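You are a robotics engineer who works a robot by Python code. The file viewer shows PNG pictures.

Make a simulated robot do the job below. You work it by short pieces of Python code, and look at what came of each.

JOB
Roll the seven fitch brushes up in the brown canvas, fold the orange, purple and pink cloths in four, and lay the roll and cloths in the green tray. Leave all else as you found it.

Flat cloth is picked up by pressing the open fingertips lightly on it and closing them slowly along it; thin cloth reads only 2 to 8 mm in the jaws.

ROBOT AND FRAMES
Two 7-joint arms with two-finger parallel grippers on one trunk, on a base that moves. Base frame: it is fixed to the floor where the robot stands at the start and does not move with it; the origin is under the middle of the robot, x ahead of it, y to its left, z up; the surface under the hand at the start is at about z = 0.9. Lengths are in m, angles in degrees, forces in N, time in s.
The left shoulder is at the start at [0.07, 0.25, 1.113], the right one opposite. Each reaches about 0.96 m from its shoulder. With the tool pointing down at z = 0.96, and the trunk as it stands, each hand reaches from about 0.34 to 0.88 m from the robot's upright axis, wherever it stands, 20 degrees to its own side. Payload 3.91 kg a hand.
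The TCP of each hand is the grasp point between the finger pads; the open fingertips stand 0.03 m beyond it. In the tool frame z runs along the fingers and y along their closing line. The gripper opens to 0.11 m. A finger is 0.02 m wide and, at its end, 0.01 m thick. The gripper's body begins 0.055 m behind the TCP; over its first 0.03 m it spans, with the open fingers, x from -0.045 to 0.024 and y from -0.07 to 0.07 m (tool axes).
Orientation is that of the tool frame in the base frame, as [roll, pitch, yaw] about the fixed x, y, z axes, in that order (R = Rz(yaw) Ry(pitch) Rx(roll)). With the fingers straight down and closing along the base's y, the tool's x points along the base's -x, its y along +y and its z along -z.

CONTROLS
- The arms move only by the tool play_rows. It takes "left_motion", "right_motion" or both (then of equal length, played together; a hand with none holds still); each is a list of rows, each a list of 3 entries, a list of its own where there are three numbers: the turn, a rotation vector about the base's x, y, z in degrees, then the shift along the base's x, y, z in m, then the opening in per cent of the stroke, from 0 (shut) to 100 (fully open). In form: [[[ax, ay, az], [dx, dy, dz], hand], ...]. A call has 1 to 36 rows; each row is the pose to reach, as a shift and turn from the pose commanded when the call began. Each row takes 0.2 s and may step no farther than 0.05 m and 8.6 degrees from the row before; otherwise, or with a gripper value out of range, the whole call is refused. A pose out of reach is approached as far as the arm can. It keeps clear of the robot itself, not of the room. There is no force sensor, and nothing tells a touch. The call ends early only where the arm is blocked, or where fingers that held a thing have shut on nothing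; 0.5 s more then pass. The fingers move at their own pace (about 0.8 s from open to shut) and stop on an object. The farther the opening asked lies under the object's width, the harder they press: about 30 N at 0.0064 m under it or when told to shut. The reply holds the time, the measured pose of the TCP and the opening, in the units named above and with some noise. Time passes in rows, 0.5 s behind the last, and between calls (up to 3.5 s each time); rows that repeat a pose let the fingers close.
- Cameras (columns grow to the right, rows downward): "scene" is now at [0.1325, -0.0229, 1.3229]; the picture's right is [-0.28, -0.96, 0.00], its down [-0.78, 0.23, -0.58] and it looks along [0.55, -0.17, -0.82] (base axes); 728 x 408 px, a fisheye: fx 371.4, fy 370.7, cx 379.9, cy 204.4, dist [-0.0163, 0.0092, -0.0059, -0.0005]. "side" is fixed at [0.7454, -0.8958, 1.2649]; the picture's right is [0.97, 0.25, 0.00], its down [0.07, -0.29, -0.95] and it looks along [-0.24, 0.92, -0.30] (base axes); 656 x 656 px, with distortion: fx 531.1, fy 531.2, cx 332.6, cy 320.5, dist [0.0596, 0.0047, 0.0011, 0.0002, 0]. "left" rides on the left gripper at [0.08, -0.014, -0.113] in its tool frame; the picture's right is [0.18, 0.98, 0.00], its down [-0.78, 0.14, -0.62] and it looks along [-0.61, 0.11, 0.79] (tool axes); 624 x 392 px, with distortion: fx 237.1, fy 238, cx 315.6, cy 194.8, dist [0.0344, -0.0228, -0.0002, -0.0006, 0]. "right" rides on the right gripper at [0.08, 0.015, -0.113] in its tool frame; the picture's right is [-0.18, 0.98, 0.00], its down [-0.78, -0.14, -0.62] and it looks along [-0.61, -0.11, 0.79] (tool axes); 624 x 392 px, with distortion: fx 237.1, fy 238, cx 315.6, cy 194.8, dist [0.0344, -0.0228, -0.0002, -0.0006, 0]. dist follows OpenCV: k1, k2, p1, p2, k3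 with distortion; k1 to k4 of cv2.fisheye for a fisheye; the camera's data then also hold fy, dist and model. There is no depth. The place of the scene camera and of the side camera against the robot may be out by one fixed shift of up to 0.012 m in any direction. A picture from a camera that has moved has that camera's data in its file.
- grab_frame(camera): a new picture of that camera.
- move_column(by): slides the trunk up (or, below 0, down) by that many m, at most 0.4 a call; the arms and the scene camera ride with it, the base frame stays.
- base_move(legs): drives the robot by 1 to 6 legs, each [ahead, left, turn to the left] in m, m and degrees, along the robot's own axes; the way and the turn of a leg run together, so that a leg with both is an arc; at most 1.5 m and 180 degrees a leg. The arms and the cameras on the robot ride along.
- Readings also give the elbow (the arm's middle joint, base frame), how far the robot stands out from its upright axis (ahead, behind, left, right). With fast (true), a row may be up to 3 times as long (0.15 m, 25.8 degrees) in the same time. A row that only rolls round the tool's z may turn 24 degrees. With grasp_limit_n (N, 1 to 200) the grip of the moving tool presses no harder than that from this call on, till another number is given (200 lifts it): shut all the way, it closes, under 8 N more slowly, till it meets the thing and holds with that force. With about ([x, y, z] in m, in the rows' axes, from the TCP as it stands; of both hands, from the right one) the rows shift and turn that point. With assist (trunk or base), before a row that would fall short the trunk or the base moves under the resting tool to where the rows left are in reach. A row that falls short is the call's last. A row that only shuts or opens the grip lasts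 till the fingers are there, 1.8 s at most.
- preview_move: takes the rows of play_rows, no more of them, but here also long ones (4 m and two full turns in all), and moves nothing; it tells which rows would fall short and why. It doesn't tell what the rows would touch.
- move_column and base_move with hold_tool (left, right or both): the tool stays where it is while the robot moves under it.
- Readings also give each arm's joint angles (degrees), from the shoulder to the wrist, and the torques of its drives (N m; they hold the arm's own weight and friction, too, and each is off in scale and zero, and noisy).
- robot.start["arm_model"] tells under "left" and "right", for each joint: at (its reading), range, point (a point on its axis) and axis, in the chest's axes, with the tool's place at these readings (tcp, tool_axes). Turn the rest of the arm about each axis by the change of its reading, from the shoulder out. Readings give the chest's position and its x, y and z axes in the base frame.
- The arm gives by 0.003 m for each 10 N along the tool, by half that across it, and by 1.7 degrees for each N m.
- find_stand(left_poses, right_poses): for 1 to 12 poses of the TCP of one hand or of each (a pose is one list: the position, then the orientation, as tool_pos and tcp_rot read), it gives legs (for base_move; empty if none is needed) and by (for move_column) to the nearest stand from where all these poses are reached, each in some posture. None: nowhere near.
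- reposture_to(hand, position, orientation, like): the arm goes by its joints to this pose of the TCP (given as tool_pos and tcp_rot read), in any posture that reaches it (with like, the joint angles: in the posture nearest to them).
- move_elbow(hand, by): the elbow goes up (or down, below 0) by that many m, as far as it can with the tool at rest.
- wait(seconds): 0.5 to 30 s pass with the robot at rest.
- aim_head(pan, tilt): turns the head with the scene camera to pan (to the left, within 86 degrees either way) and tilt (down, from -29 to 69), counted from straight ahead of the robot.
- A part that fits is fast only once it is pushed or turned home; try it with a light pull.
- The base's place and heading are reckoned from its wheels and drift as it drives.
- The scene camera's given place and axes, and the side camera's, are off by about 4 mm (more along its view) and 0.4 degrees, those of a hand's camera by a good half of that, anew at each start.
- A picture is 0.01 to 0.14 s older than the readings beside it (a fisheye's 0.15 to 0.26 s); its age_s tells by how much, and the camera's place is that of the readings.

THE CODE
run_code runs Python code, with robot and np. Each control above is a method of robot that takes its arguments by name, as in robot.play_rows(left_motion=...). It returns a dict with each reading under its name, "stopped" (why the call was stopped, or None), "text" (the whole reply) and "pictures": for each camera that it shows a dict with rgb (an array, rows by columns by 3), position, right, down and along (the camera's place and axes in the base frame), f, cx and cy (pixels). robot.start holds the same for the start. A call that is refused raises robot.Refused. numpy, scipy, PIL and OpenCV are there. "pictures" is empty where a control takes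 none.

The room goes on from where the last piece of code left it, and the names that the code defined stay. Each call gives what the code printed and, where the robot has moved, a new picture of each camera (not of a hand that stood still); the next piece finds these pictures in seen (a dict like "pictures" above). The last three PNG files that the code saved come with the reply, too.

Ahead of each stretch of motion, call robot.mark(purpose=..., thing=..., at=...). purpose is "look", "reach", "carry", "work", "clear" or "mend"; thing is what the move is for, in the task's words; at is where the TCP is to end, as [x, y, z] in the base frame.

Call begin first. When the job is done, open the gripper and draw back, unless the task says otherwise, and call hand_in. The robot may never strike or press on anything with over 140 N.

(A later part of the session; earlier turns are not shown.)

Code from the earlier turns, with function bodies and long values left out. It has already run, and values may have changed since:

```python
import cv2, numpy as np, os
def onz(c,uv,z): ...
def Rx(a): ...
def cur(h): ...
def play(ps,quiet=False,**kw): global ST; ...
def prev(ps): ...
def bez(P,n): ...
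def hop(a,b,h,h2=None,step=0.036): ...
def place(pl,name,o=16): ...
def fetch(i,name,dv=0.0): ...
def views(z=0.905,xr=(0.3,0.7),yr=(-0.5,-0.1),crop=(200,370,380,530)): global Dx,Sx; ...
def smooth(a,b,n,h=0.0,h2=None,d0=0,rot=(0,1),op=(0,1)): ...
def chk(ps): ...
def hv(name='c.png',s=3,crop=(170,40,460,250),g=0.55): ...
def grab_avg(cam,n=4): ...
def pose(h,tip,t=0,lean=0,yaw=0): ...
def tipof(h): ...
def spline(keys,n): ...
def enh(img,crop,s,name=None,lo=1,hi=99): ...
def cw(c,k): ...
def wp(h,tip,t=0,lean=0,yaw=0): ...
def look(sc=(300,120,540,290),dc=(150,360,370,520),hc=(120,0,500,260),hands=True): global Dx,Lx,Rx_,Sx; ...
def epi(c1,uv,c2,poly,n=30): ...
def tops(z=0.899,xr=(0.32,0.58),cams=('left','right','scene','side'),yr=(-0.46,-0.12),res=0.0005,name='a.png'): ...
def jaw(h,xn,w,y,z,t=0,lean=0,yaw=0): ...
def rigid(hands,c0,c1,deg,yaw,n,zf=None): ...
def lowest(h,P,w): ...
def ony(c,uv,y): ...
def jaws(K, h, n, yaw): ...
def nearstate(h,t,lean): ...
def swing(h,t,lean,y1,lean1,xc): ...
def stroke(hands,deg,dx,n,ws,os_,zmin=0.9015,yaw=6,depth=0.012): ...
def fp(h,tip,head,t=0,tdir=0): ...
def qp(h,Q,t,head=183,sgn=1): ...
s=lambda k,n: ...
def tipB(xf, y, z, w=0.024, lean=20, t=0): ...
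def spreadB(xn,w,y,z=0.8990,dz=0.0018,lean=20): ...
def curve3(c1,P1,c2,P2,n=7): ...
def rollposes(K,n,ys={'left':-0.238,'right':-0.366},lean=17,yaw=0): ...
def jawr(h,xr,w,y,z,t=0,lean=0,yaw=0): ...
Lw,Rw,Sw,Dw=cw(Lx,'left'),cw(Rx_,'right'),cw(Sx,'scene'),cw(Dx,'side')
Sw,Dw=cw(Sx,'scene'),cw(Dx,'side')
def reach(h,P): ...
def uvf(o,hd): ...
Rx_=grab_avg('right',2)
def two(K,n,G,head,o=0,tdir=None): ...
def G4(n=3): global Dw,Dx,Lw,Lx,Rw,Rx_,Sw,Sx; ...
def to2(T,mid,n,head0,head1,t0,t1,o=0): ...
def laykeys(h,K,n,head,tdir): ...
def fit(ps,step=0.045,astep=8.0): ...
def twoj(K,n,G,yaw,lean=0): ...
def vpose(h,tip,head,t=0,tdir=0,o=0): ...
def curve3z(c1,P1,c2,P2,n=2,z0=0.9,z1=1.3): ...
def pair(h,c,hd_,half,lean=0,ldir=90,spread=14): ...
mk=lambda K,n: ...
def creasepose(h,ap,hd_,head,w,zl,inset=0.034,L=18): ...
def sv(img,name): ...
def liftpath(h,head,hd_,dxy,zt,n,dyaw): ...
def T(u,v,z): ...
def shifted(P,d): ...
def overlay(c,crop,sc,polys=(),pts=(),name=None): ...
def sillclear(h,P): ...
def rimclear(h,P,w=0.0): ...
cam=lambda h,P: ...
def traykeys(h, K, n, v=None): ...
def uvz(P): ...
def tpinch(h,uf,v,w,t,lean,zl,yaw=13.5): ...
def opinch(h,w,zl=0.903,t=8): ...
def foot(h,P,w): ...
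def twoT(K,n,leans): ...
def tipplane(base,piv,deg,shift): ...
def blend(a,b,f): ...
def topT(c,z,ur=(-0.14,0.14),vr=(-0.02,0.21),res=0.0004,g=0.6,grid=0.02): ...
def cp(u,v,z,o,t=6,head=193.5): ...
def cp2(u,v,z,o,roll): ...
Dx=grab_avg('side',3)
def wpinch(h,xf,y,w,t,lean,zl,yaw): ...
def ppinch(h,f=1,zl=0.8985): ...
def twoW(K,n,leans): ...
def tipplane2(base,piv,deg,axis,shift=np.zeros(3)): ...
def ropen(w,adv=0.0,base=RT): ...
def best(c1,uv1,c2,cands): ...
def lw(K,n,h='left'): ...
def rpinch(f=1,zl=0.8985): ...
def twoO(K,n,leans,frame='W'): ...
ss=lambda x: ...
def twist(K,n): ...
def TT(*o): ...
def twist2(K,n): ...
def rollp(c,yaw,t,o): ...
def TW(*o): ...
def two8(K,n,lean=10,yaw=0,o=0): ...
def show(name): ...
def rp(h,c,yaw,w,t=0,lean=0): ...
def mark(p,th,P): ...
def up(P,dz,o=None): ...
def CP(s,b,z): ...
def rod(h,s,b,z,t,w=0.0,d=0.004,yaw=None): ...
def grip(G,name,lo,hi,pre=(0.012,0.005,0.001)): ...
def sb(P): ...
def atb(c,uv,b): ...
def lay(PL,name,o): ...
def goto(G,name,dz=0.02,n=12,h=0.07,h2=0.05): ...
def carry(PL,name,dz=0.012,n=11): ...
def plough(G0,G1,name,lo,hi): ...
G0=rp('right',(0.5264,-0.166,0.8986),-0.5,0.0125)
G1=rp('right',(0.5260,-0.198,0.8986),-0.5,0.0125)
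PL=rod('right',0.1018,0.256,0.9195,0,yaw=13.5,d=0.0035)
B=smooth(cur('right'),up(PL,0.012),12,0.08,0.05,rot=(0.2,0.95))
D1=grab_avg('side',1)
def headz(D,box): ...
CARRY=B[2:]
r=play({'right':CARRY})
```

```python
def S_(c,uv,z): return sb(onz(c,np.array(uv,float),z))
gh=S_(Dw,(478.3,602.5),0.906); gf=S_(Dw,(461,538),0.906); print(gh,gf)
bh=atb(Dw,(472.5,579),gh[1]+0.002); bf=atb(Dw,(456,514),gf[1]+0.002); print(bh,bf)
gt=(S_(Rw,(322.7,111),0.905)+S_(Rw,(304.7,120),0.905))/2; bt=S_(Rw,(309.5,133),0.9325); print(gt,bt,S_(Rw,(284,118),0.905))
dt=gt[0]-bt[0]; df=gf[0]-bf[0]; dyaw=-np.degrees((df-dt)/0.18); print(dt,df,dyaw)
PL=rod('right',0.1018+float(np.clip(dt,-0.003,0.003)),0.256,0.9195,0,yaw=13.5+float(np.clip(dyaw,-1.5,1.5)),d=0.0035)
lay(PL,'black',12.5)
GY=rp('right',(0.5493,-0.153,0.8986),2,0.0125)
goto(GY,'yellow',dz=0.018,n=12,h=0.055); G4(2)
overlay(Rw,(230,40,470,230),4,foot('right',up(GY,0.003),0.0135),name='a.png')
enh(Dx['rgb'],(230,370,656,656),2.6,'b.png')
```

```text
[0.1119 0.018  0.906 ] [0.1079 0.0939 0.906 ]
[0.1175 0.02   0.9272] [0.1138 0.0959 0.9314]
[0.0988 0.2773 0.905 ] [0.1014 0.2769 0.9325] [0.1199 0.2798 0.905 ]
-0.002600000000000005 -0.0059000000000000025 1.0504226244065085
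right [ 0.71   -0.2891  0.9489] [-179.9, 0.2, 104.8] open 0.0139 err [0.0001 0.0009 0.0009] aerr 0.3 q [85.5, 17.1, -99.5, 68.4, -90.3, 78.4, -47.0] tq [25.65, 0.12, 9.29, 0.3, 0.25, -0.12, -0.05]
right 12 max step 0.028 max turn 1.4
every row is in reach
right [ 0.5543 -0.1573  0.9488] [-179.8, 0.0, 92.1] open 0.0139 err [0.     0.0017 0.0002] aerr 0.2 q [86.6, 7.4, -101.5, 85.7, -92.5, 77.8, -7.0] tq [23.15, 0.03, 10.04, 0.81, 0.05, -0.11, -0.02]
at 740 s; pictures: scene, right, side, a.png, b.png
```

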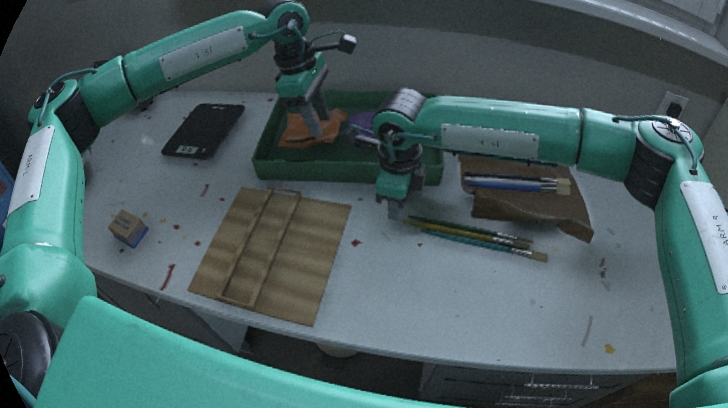

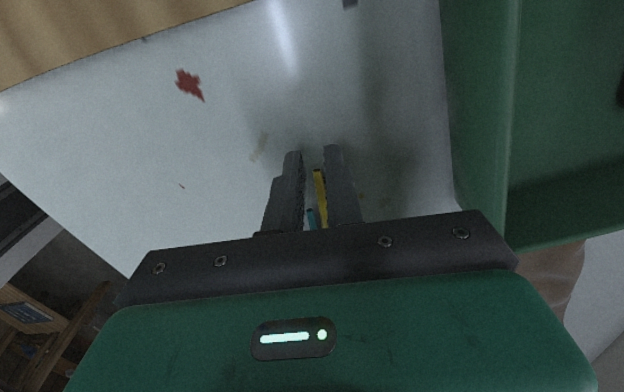

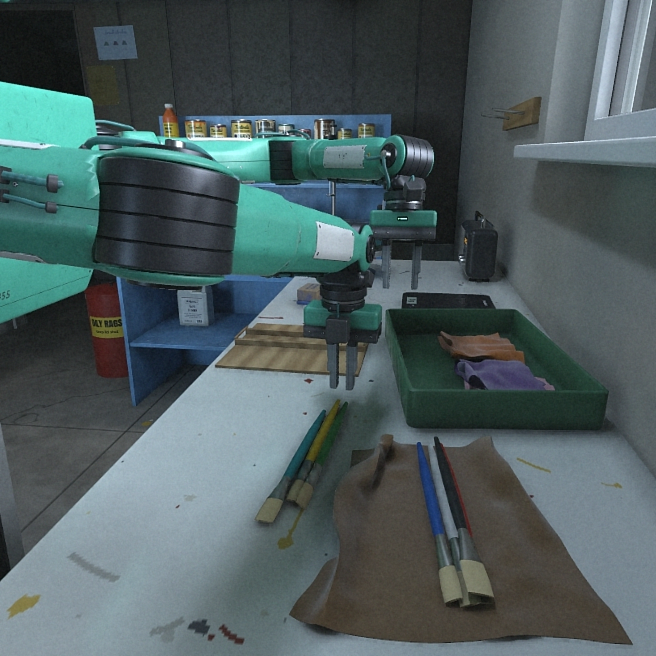

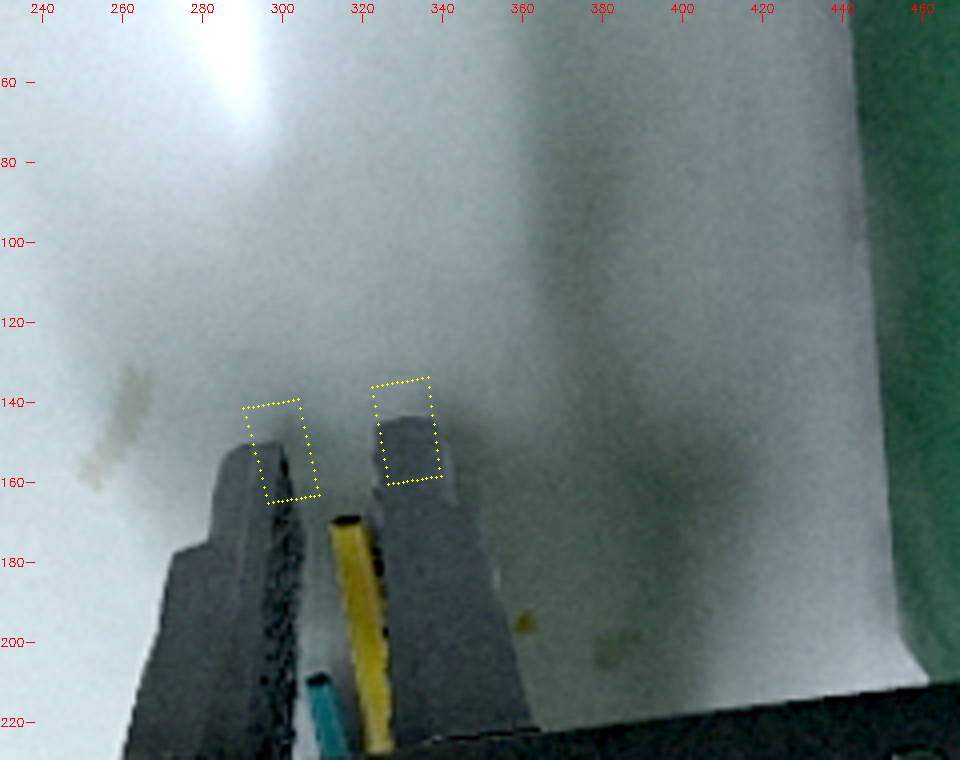

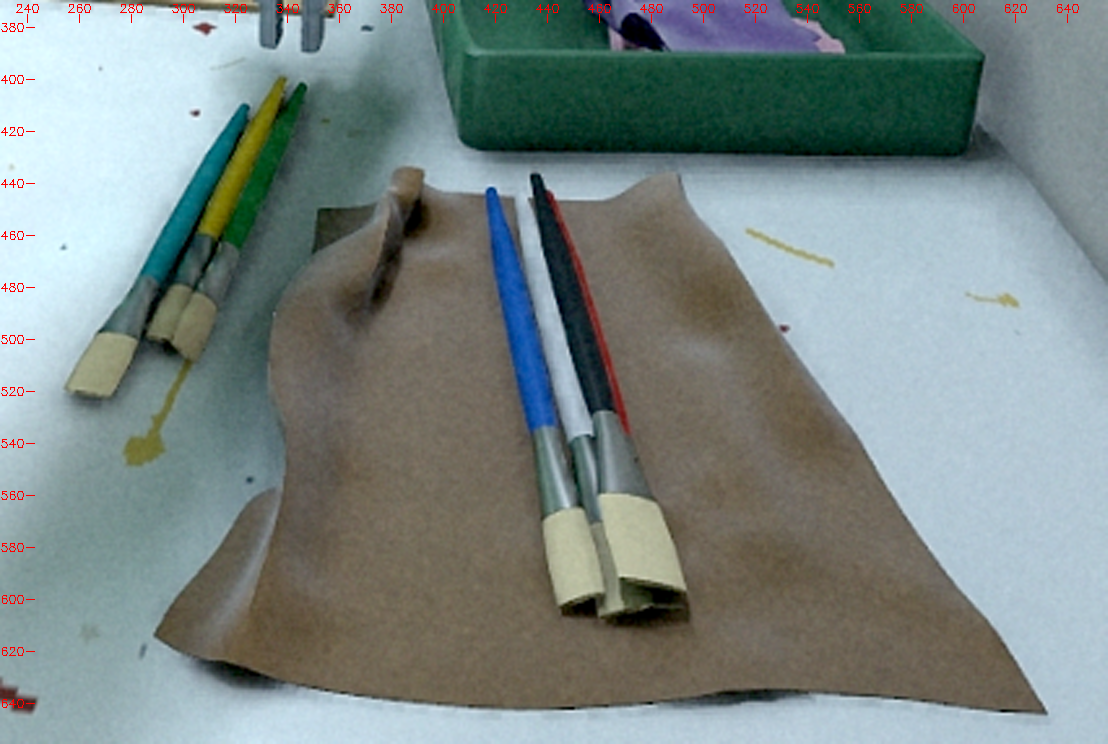

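```python
print(onz(Rw,np.array((316,170.)),0.903),onz(Rw,np.array((309.5,209.)),0.903))
G0=rp('right',(0.5490,-0.155,0.8986),2,0.0125); G1=rp('right',(0.5497,-0.189,0.8986),2,0.0125)
plough(G0,G1,'yellow',0.004,0.011)
PL=rod('right',0.1335,0.254,0.912,18,yaw=12.5,d=0.0035)
B=smooth(cur('right'),up(PL,0.012),12,0.08,0.065,rot=(0.25,0.95))
r=prev({'right':B}); assert 'every row' in r['text']
print([round(rimclear('right',P,0.008),3) for P in B+[PL]],[(round(float(p[0][0]),3),round(float(p[0][2]-0.032),3)) for p in B])
mark('carry','yellow fitch brush',PL)
r=play({'right':B[:2]}); CARRY=B[2:]
D1=grab_avg('side',1); enh(D1['rgb'],(210,340,380,540),4,'c.png')
```

```text
[ 0.5472 -0.169   0.903 ] [ 0.5358 -0.2081  0.903 ]
right [ 0.5544 -0.1942  0.9313] [-179.8, 0.0, 92.1] open 0.0139 err [-0.0003  0.0008  0.0007] aerr 0.2 q [85.6, 12.2, -102.9, 90.0, -94.4, 76.1, -7.3] tq [23.14, 0.16, 9.58, 0.91, 0.07, -0.01, -0.05]
right [ 0.5546 -0.1935  0.9315] [-179.9, 0.0, 92.1] open 0.0079 err [-0.0001  0.0015  0.0009] aerr 0.1 q [85.6, 12.1, -102.9, 89.8, -94.5, 76.2, -7.2] tq [22.63, -0.51, 10.41, 0.21, 0.19, 0.0, -0.05]
every row is in reach
[0.044, 0.06, 0.072, 0.067, 0.055, 0.043, 0.04, 0.05, 0.064, 0.071, 0.072, 0.072, 0.069] [(0.555, 0.911), (0.555, 0.928), (0.559, 0.947), (0.571, 0.964), (0.588, 0.973), (0.607, 0.976), (0.626, 0.977), (0.645, 0.974), (0.66, 0.965), (0.668, 0.948), (0.669, 0.932), (0.669, 0.919)]
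right [ 0.5547 -0.1944  0.9603] [-179.9, 0.0, 92.1] open 0.0079 err [-0.0006  0.0012  0.0006] aerr 0.1 q [87.8, 12.8, -101.3, 91.2, -92.6, 78.2, -7.1] tq [22.75, -0.14, 9.78, 0.23, 0.19, -0.04, -0.1]
at 744 s; pictures: scene, right, side, a.png, b.png, c.png
```

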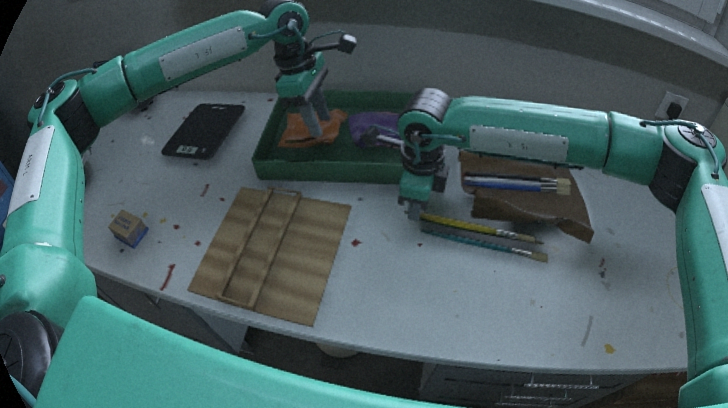

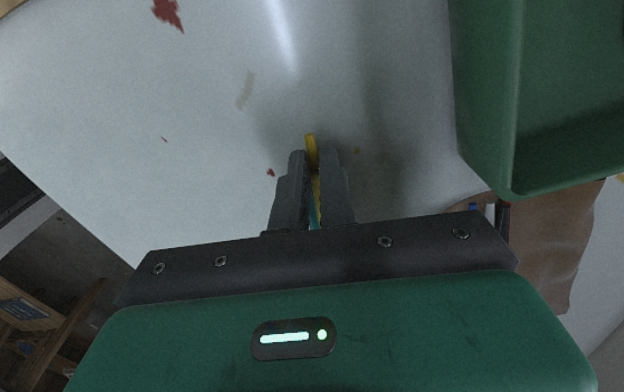

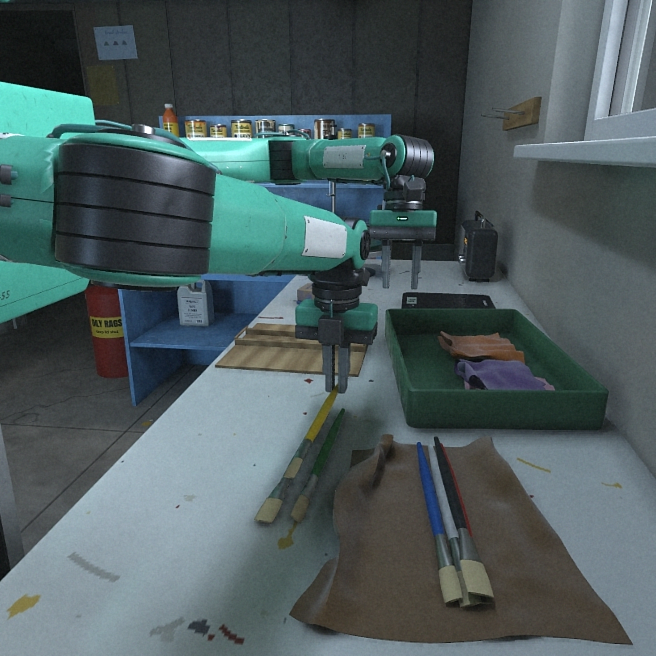

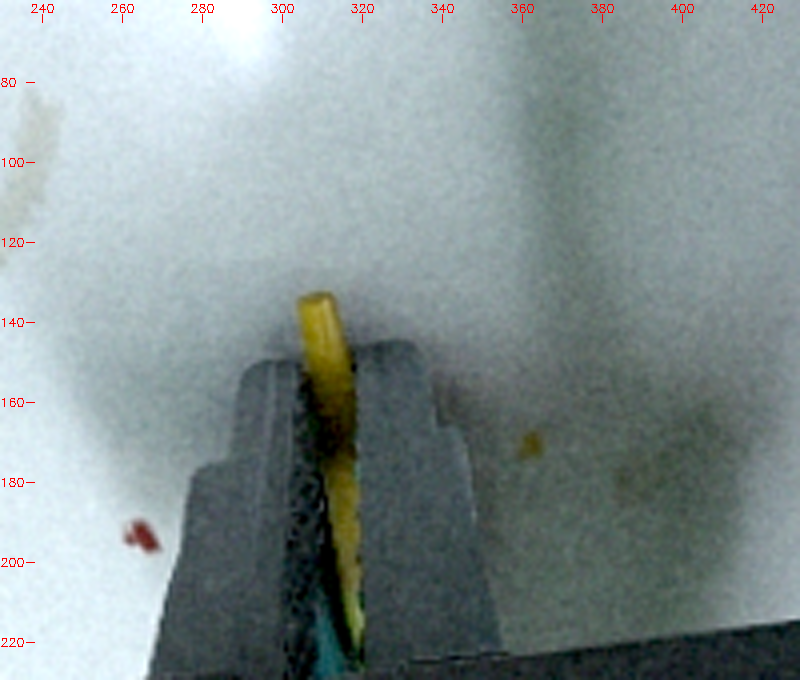

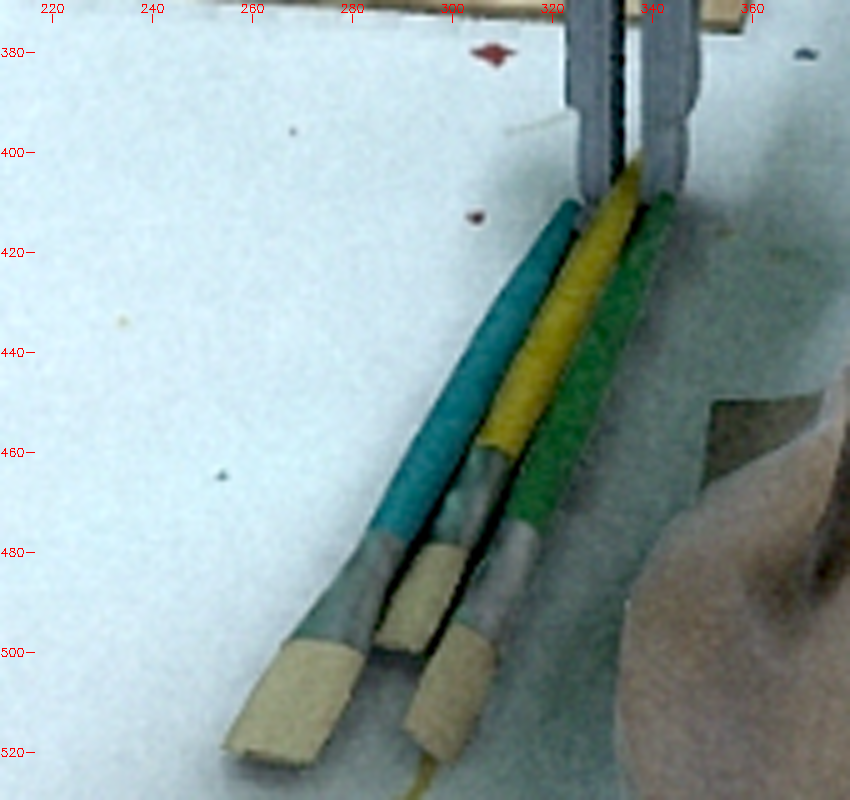

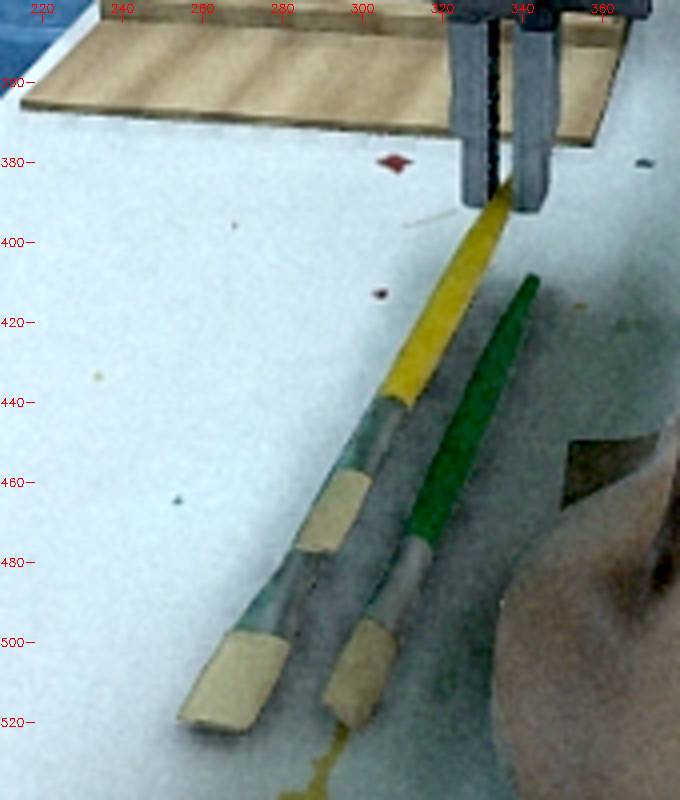

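```python
r=play({'right':CARRY}); G4(2)
enh(Rx_['rgb'],(200,0,440,200),4,'a.png'); enh(Dx['rgb'],(330,380,656,656),3,'c.png')
```

```text
right [ 0.6692 -0.3011  0.9522] [162.1, 0.4, 102.7] open 0.0079 err [0.     0.0012 0.001 ] aerr 0.5 q [89.0, 26.3, -105.2, 92.5, -109.0, 66.4, -24.2] tq [23.06, 0.2, 10.01, -0.04, -0.21, -0.32, -0.04]
at 746 s; pictures: scene, right, side, a.png, c.png
```

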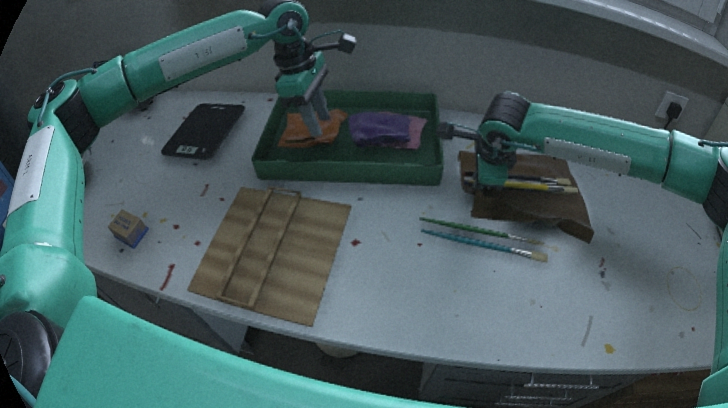

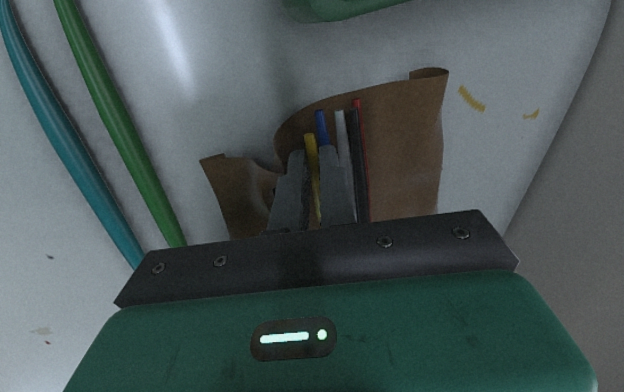

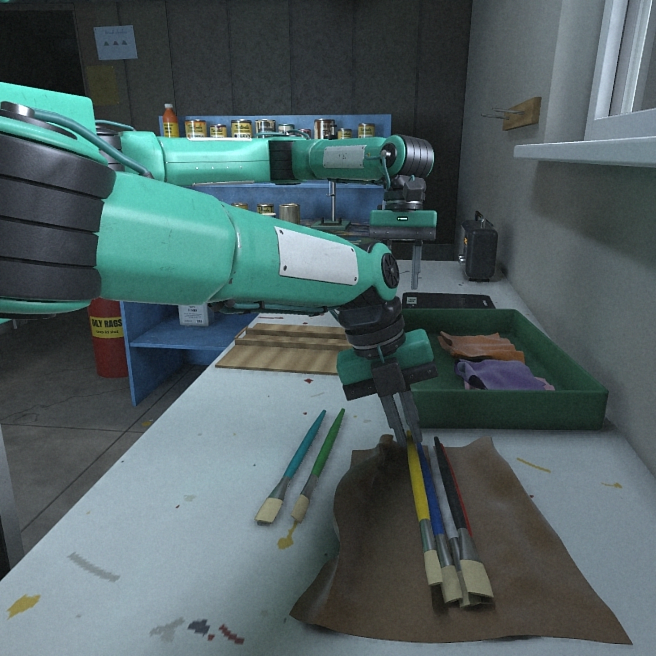

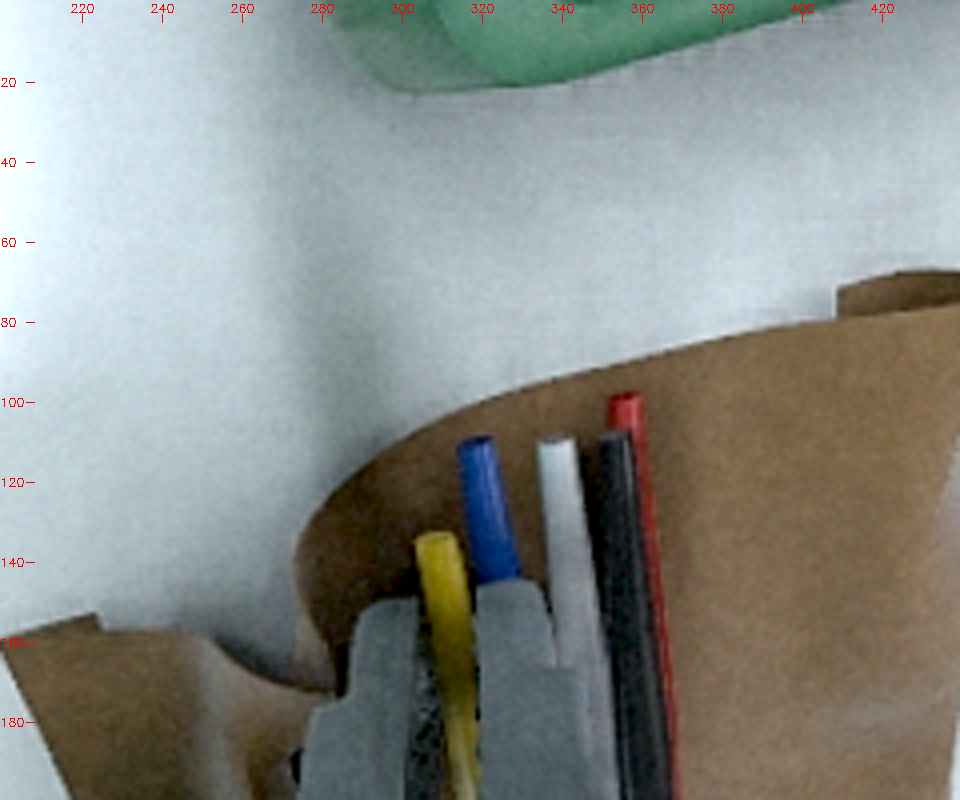

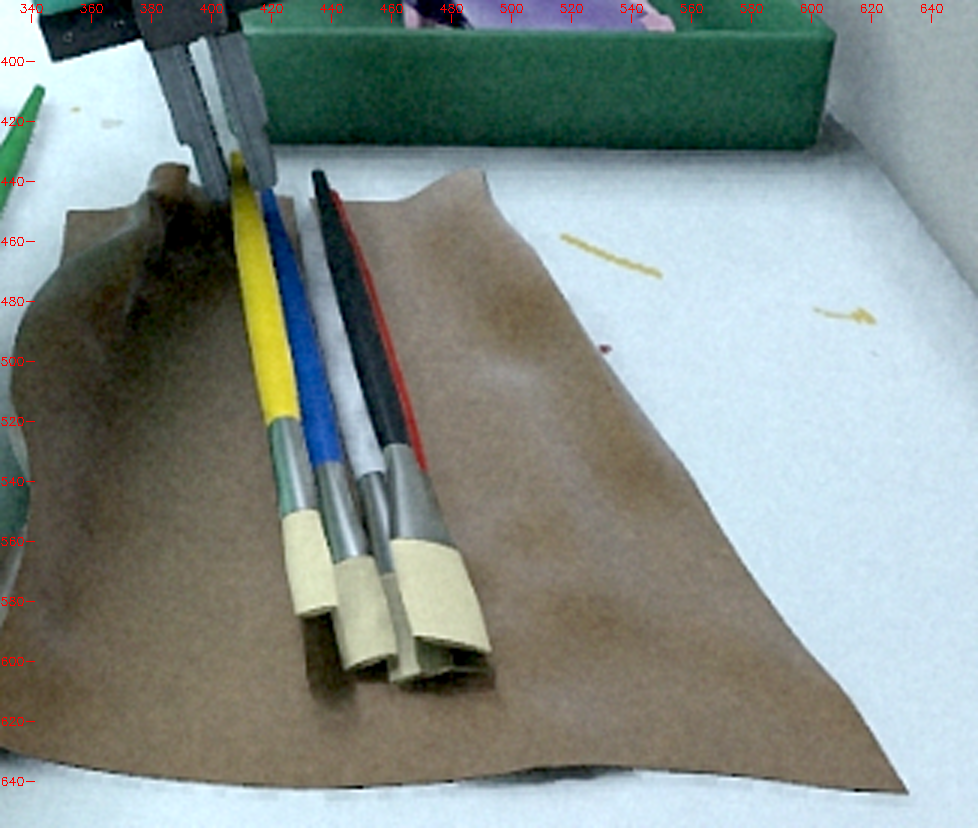

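```python
gh=S_(Dw,(452.5,600),0.906); gf=S_(Dw,(438,534),0.906); print(gh,gf)
bh=atb(Dw,(435,583),gh[1]-0.002); bf=atb(Dw,(424.5,519),gf[1]-0.004); print(bh,bf)
gt=S_(Rw,(318.7,109.5),0.906); bt=S_(Rw,(308.5,134),0.925); print(gt,bt)
dt=gt[0]+0.012-bt[0]; df=gf[0]+0.0128-bf[0]; dyaw=-np.degrees((df-dt)/0.18); print(dt,df,dyaw)
PL=rod('right',0.1335+float(np.clip(dt,-0.003,0.003)),0.254,0.9115,16,yaw=12.5+float(np.clip(dyaw,-1.5,1.5)),d=0.0035)
lay(PL,'yellow',12.5)
GG=rp('right',(0.5640,-0.226,0.8986),2.3,0.016)
goto(GG,'green',dz=0.018,n=10,h=0.065,h2=0.065); G4(2)
overlay(Rw,(230,40,470,230),4,foot('right',up(GG,0.003),0.016),name='a.png')
enh(Dx['rgb'],(230,370,656,656),2.6,'b.png')
```

```text
[0.1327 0.0201 0.906 ] [0.1291 0.0992 0.906 ]
[0.1484 0.0181 0.9247] [0.1438 0.0952 0.9261]
[0.1189 0.2807 0.906 ] [0.1333 0.275  0.925 ]
-0.0023999999999999855 -0.0019000000000000128 -0.15915494309188666
right [ 0.6721 -0.3003  0.9394] [164.0, 0.2, 102.1] open 0.0139 err [-0.0002  0.0012  0.0004] aerr 0.3 q [87.8, 25.4, -105.2, 90.1, -107.5, 66.3, -25.6] tq [24.04, -0.14, 9.91, 0.56, -0.16, -0.21, 0.02]
right 10 max step 0.027 max turn 2.5
every row is in reach
right [ 0.5687 -0.2309  0.9484] [180.0, 0.2, 92.7] open 0.0139 err [-0.0003  0.0011 -0.0002] aerr 0.4 q [86.9, 17.2, -102.3, 92.6, -94.0, 77.0, -10.3] tq [22.61, 1.21, 10.25, 0.7, 0.09, -0.15, -0.08]
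at 750 s; pictures: scene, right, side, a.png, b.png
```

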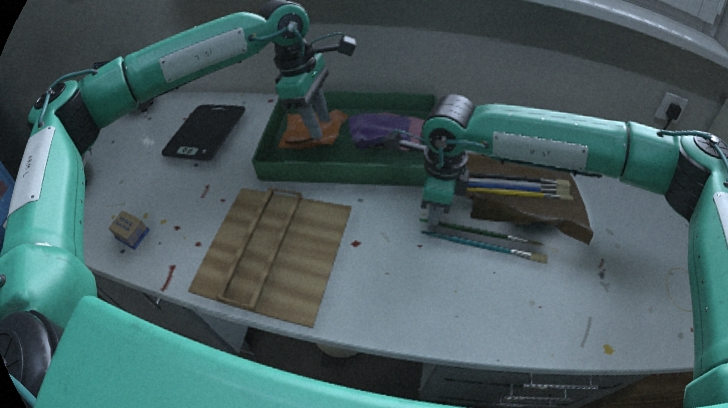

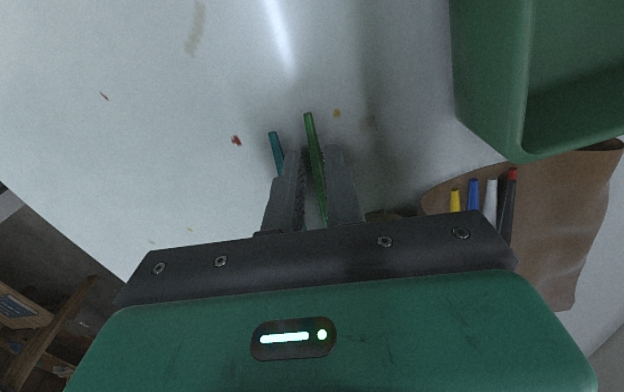

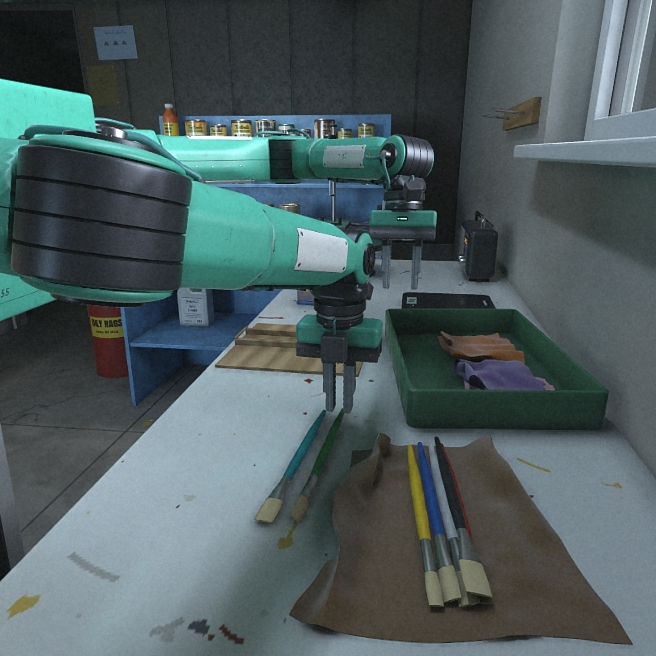

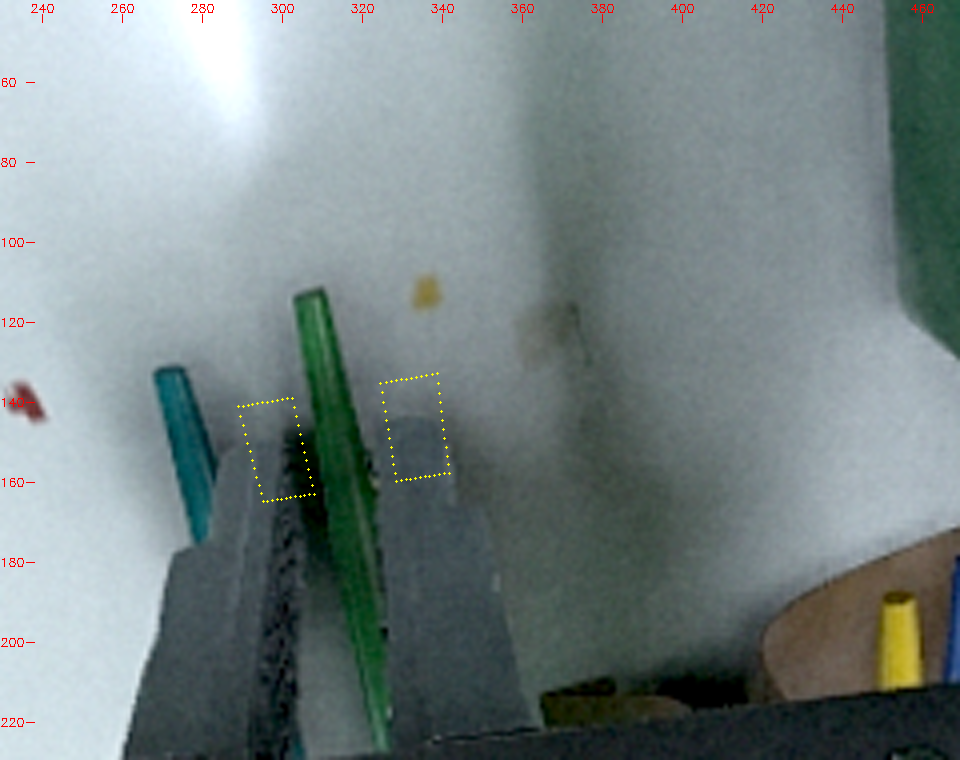

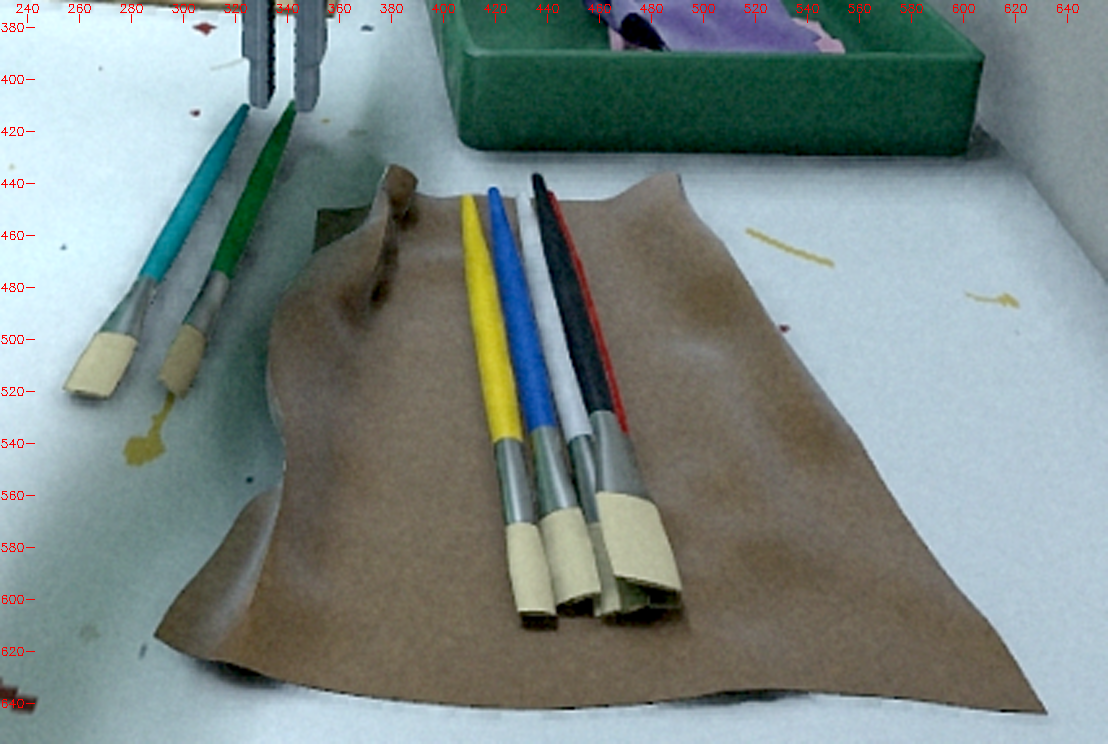

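```python
print(onz(Rw,np.array((307,112.5)),0.903),onz(Rw,np.array((272,131.5)),0.903))
GG=rp('right',(0.5635,-0.226,0.8986),2.3,0.0139)
grip(GG,'green',0.005,0.012)
PL=rod('right',0.1132,0.250,0.921,16,yaw=12.9,d=0.0035)
ps={'right':smooth(cur('right'),up(PL,0.012),11,0.08,0.055,rot=(0.25,0.95))}; chk(ps); r=prev(ps); assert 'every row' in r['text']
mark('carry','green fitch brush',PL); r=play(ps); G4(2)
enh(Rx_['rgb'],(200,0,440,200),4,'a.png'); enh(Dx['rgb'],(330,380,656,656),3,'c.png');
```

```text
[ 0.5618 -0.1977  0.903 ] [ 0.5356 -0.2074  0.903 ]
right [ 0.5687 -0.2306  0.9313] [-180.0, 0.2, 92.2] open 0.0139 err [0.0002 0.0014 0.0007] aerr 0.2 q [85.5, 16.8, -103.0, 91.7, -95.2, 75.9, -10.0] tq [23.0, -0.05, 9.54, 0.4, 0.0, -0.08, 0.02]
right [ 0.5689 -0.2311  0.9314] [-179.9, 0.3, 92.2] open 0.0079 err [0.0004 0.0009 0.0008] aerr 0.3 q [85.5, 16.8, -103.0, 91.6, -95.0, 76.1, -10.1] tq [22.81, -0.1, 10.21, 0.7, 0.19, 0.02, -0.05]
right 11 max step 0.027 max turn 2.5
every row is in reach
right [ 0.6908 -0.3     0.9613] [163.9, 0.1, 103.0] open 0.0079 err [0.0001 0.0009 0.0008] aerr 0.2 q [88.6, 25.0, -103.5, 87.2, -105.2, 67.2, -29.9] tq [24.72, 0.69, 9.65, 0.01, -0.19, -0.29, 0.03]
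at 754 s; pictures: scene, right, side, a.png, c.png
```

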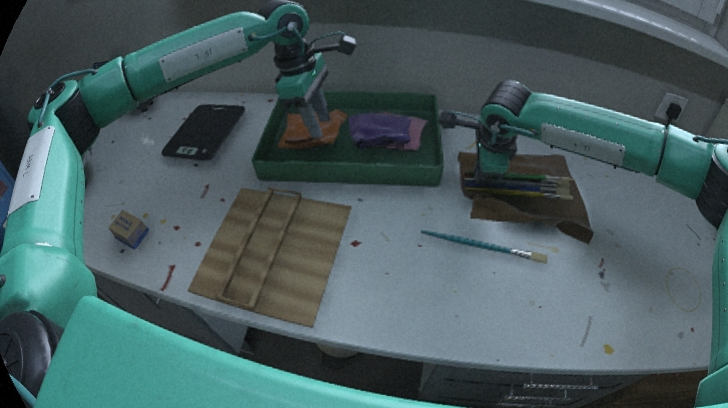

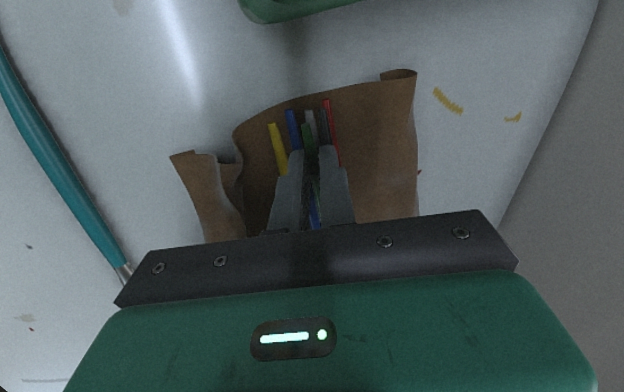

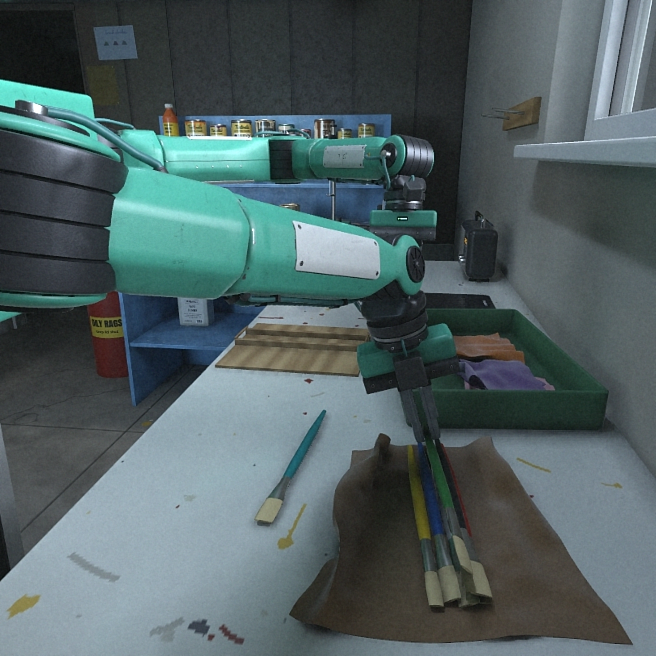

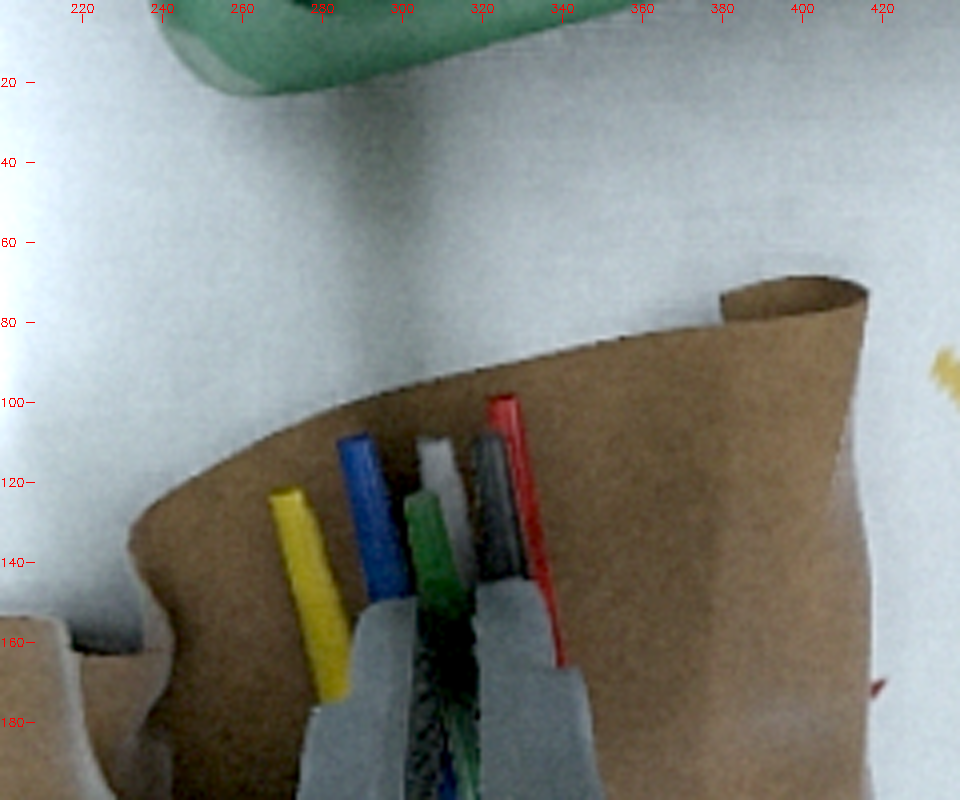

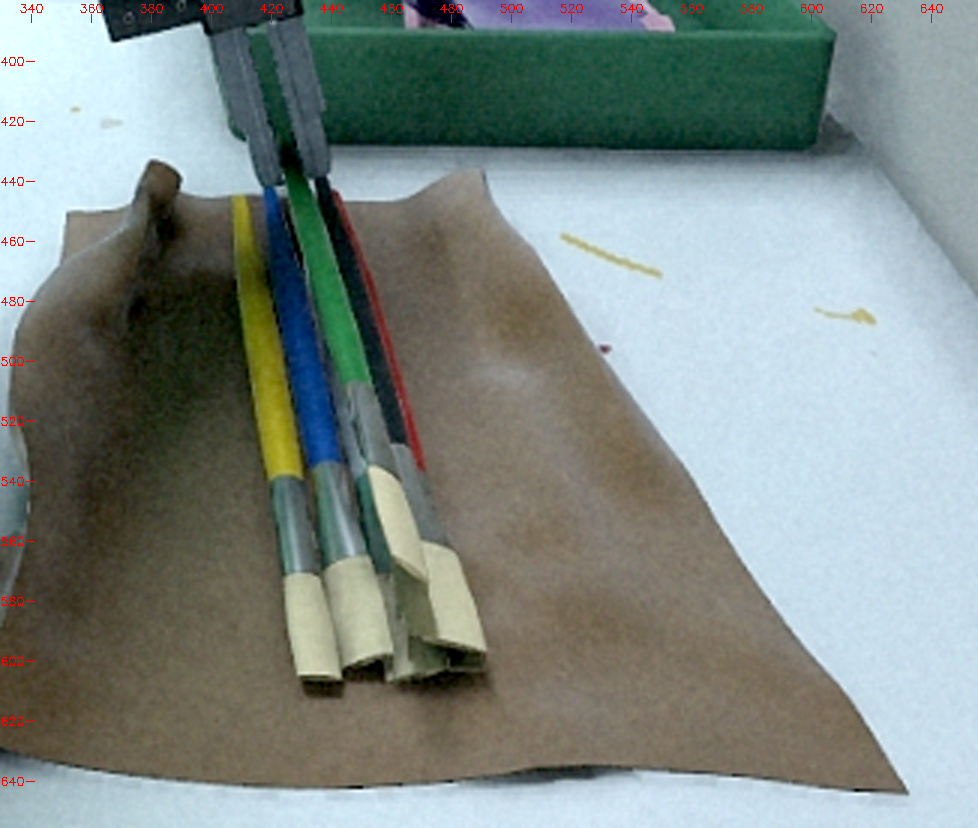

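```python
gf=S_(Dw,(445.7,535.5),0.906); bf=atb(Dw,(449,508),0.098); print(gf,bf)
gt=(S_(Rw,(288,109),0.906)+S_(Rw,(307.7,110),0.906))/2; bt=S_(Rw,(304.7,123.5),0.934); print(gt,bt,'black tip',S_(Rw,(321.5,108.5),0.919))
dt=gt[0]-bt[0]+0.0005; df=gf[0]-bf[0]+0.001; dyaw=-np.degrees((df-dt)/0.18); print(dt,df,dyaw)
PL=rod('right',0.1132+float(np.clip(dt,-0.003,0.003)),0.250,0.9245,18,yaw=12.9+float(np.clip(dyaw,-1.5,1.5)),d=0.0035)
lay(PL,'green',12.5)
GT=rp('right',(0.5375,-0.262,0.8990),1.5,0.022)
goto(GT,'teal',dz=0.018,n=10,h=0.055,h2=0.06); G4(2)
overlay(Rw,(230,40,470,230),4,foot('right',up(GT,0.003),0.022),name='a.png')
enh(Dx['rgb'],(230,370,656,656),2.6,'b.png')
```

```text
[0.122  0.0972 0.906 ] [0.1203 0.098  0.9364]
[0.1115 0.2782 0.906 ] [0.1137 0.2781 0.934 ] black tip [0.0981 0.2785 0.919 ]
-0.0016499999999999991 0.002699999999999993 -1.3846480048994874
right [ 0.6905 -0.2987  0.9524] [162.1, -0.1, 101.4] open 0.0139 err [-0.0009  0.0018  0.0007] aerr 0.2 q [87.9, 25.0, -104.0, 87.9, -108.2, 66.0, -26.3] tq [24.13, 0.3, 9.94, 0.42, -0.16, -0.2, -0.01]
right 10 max step 0.028 max turn 2.7
every row is in reach
right [ 0.542  -0.2659  0.9498] [180.0, 0.1, 91.4] open 0.0229 err [-0.0005  0.0021  0.0008] aerr 0.1 q [86.7, 22.8, -102.5, 101.0, -96.0, 77.2, -6.1] tq [21.62, 0.14, 10.07, 0.96, 0.04, -0.14, 0.03]
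at 759 s; pictures: scene, right, side, a.png, b.png
```

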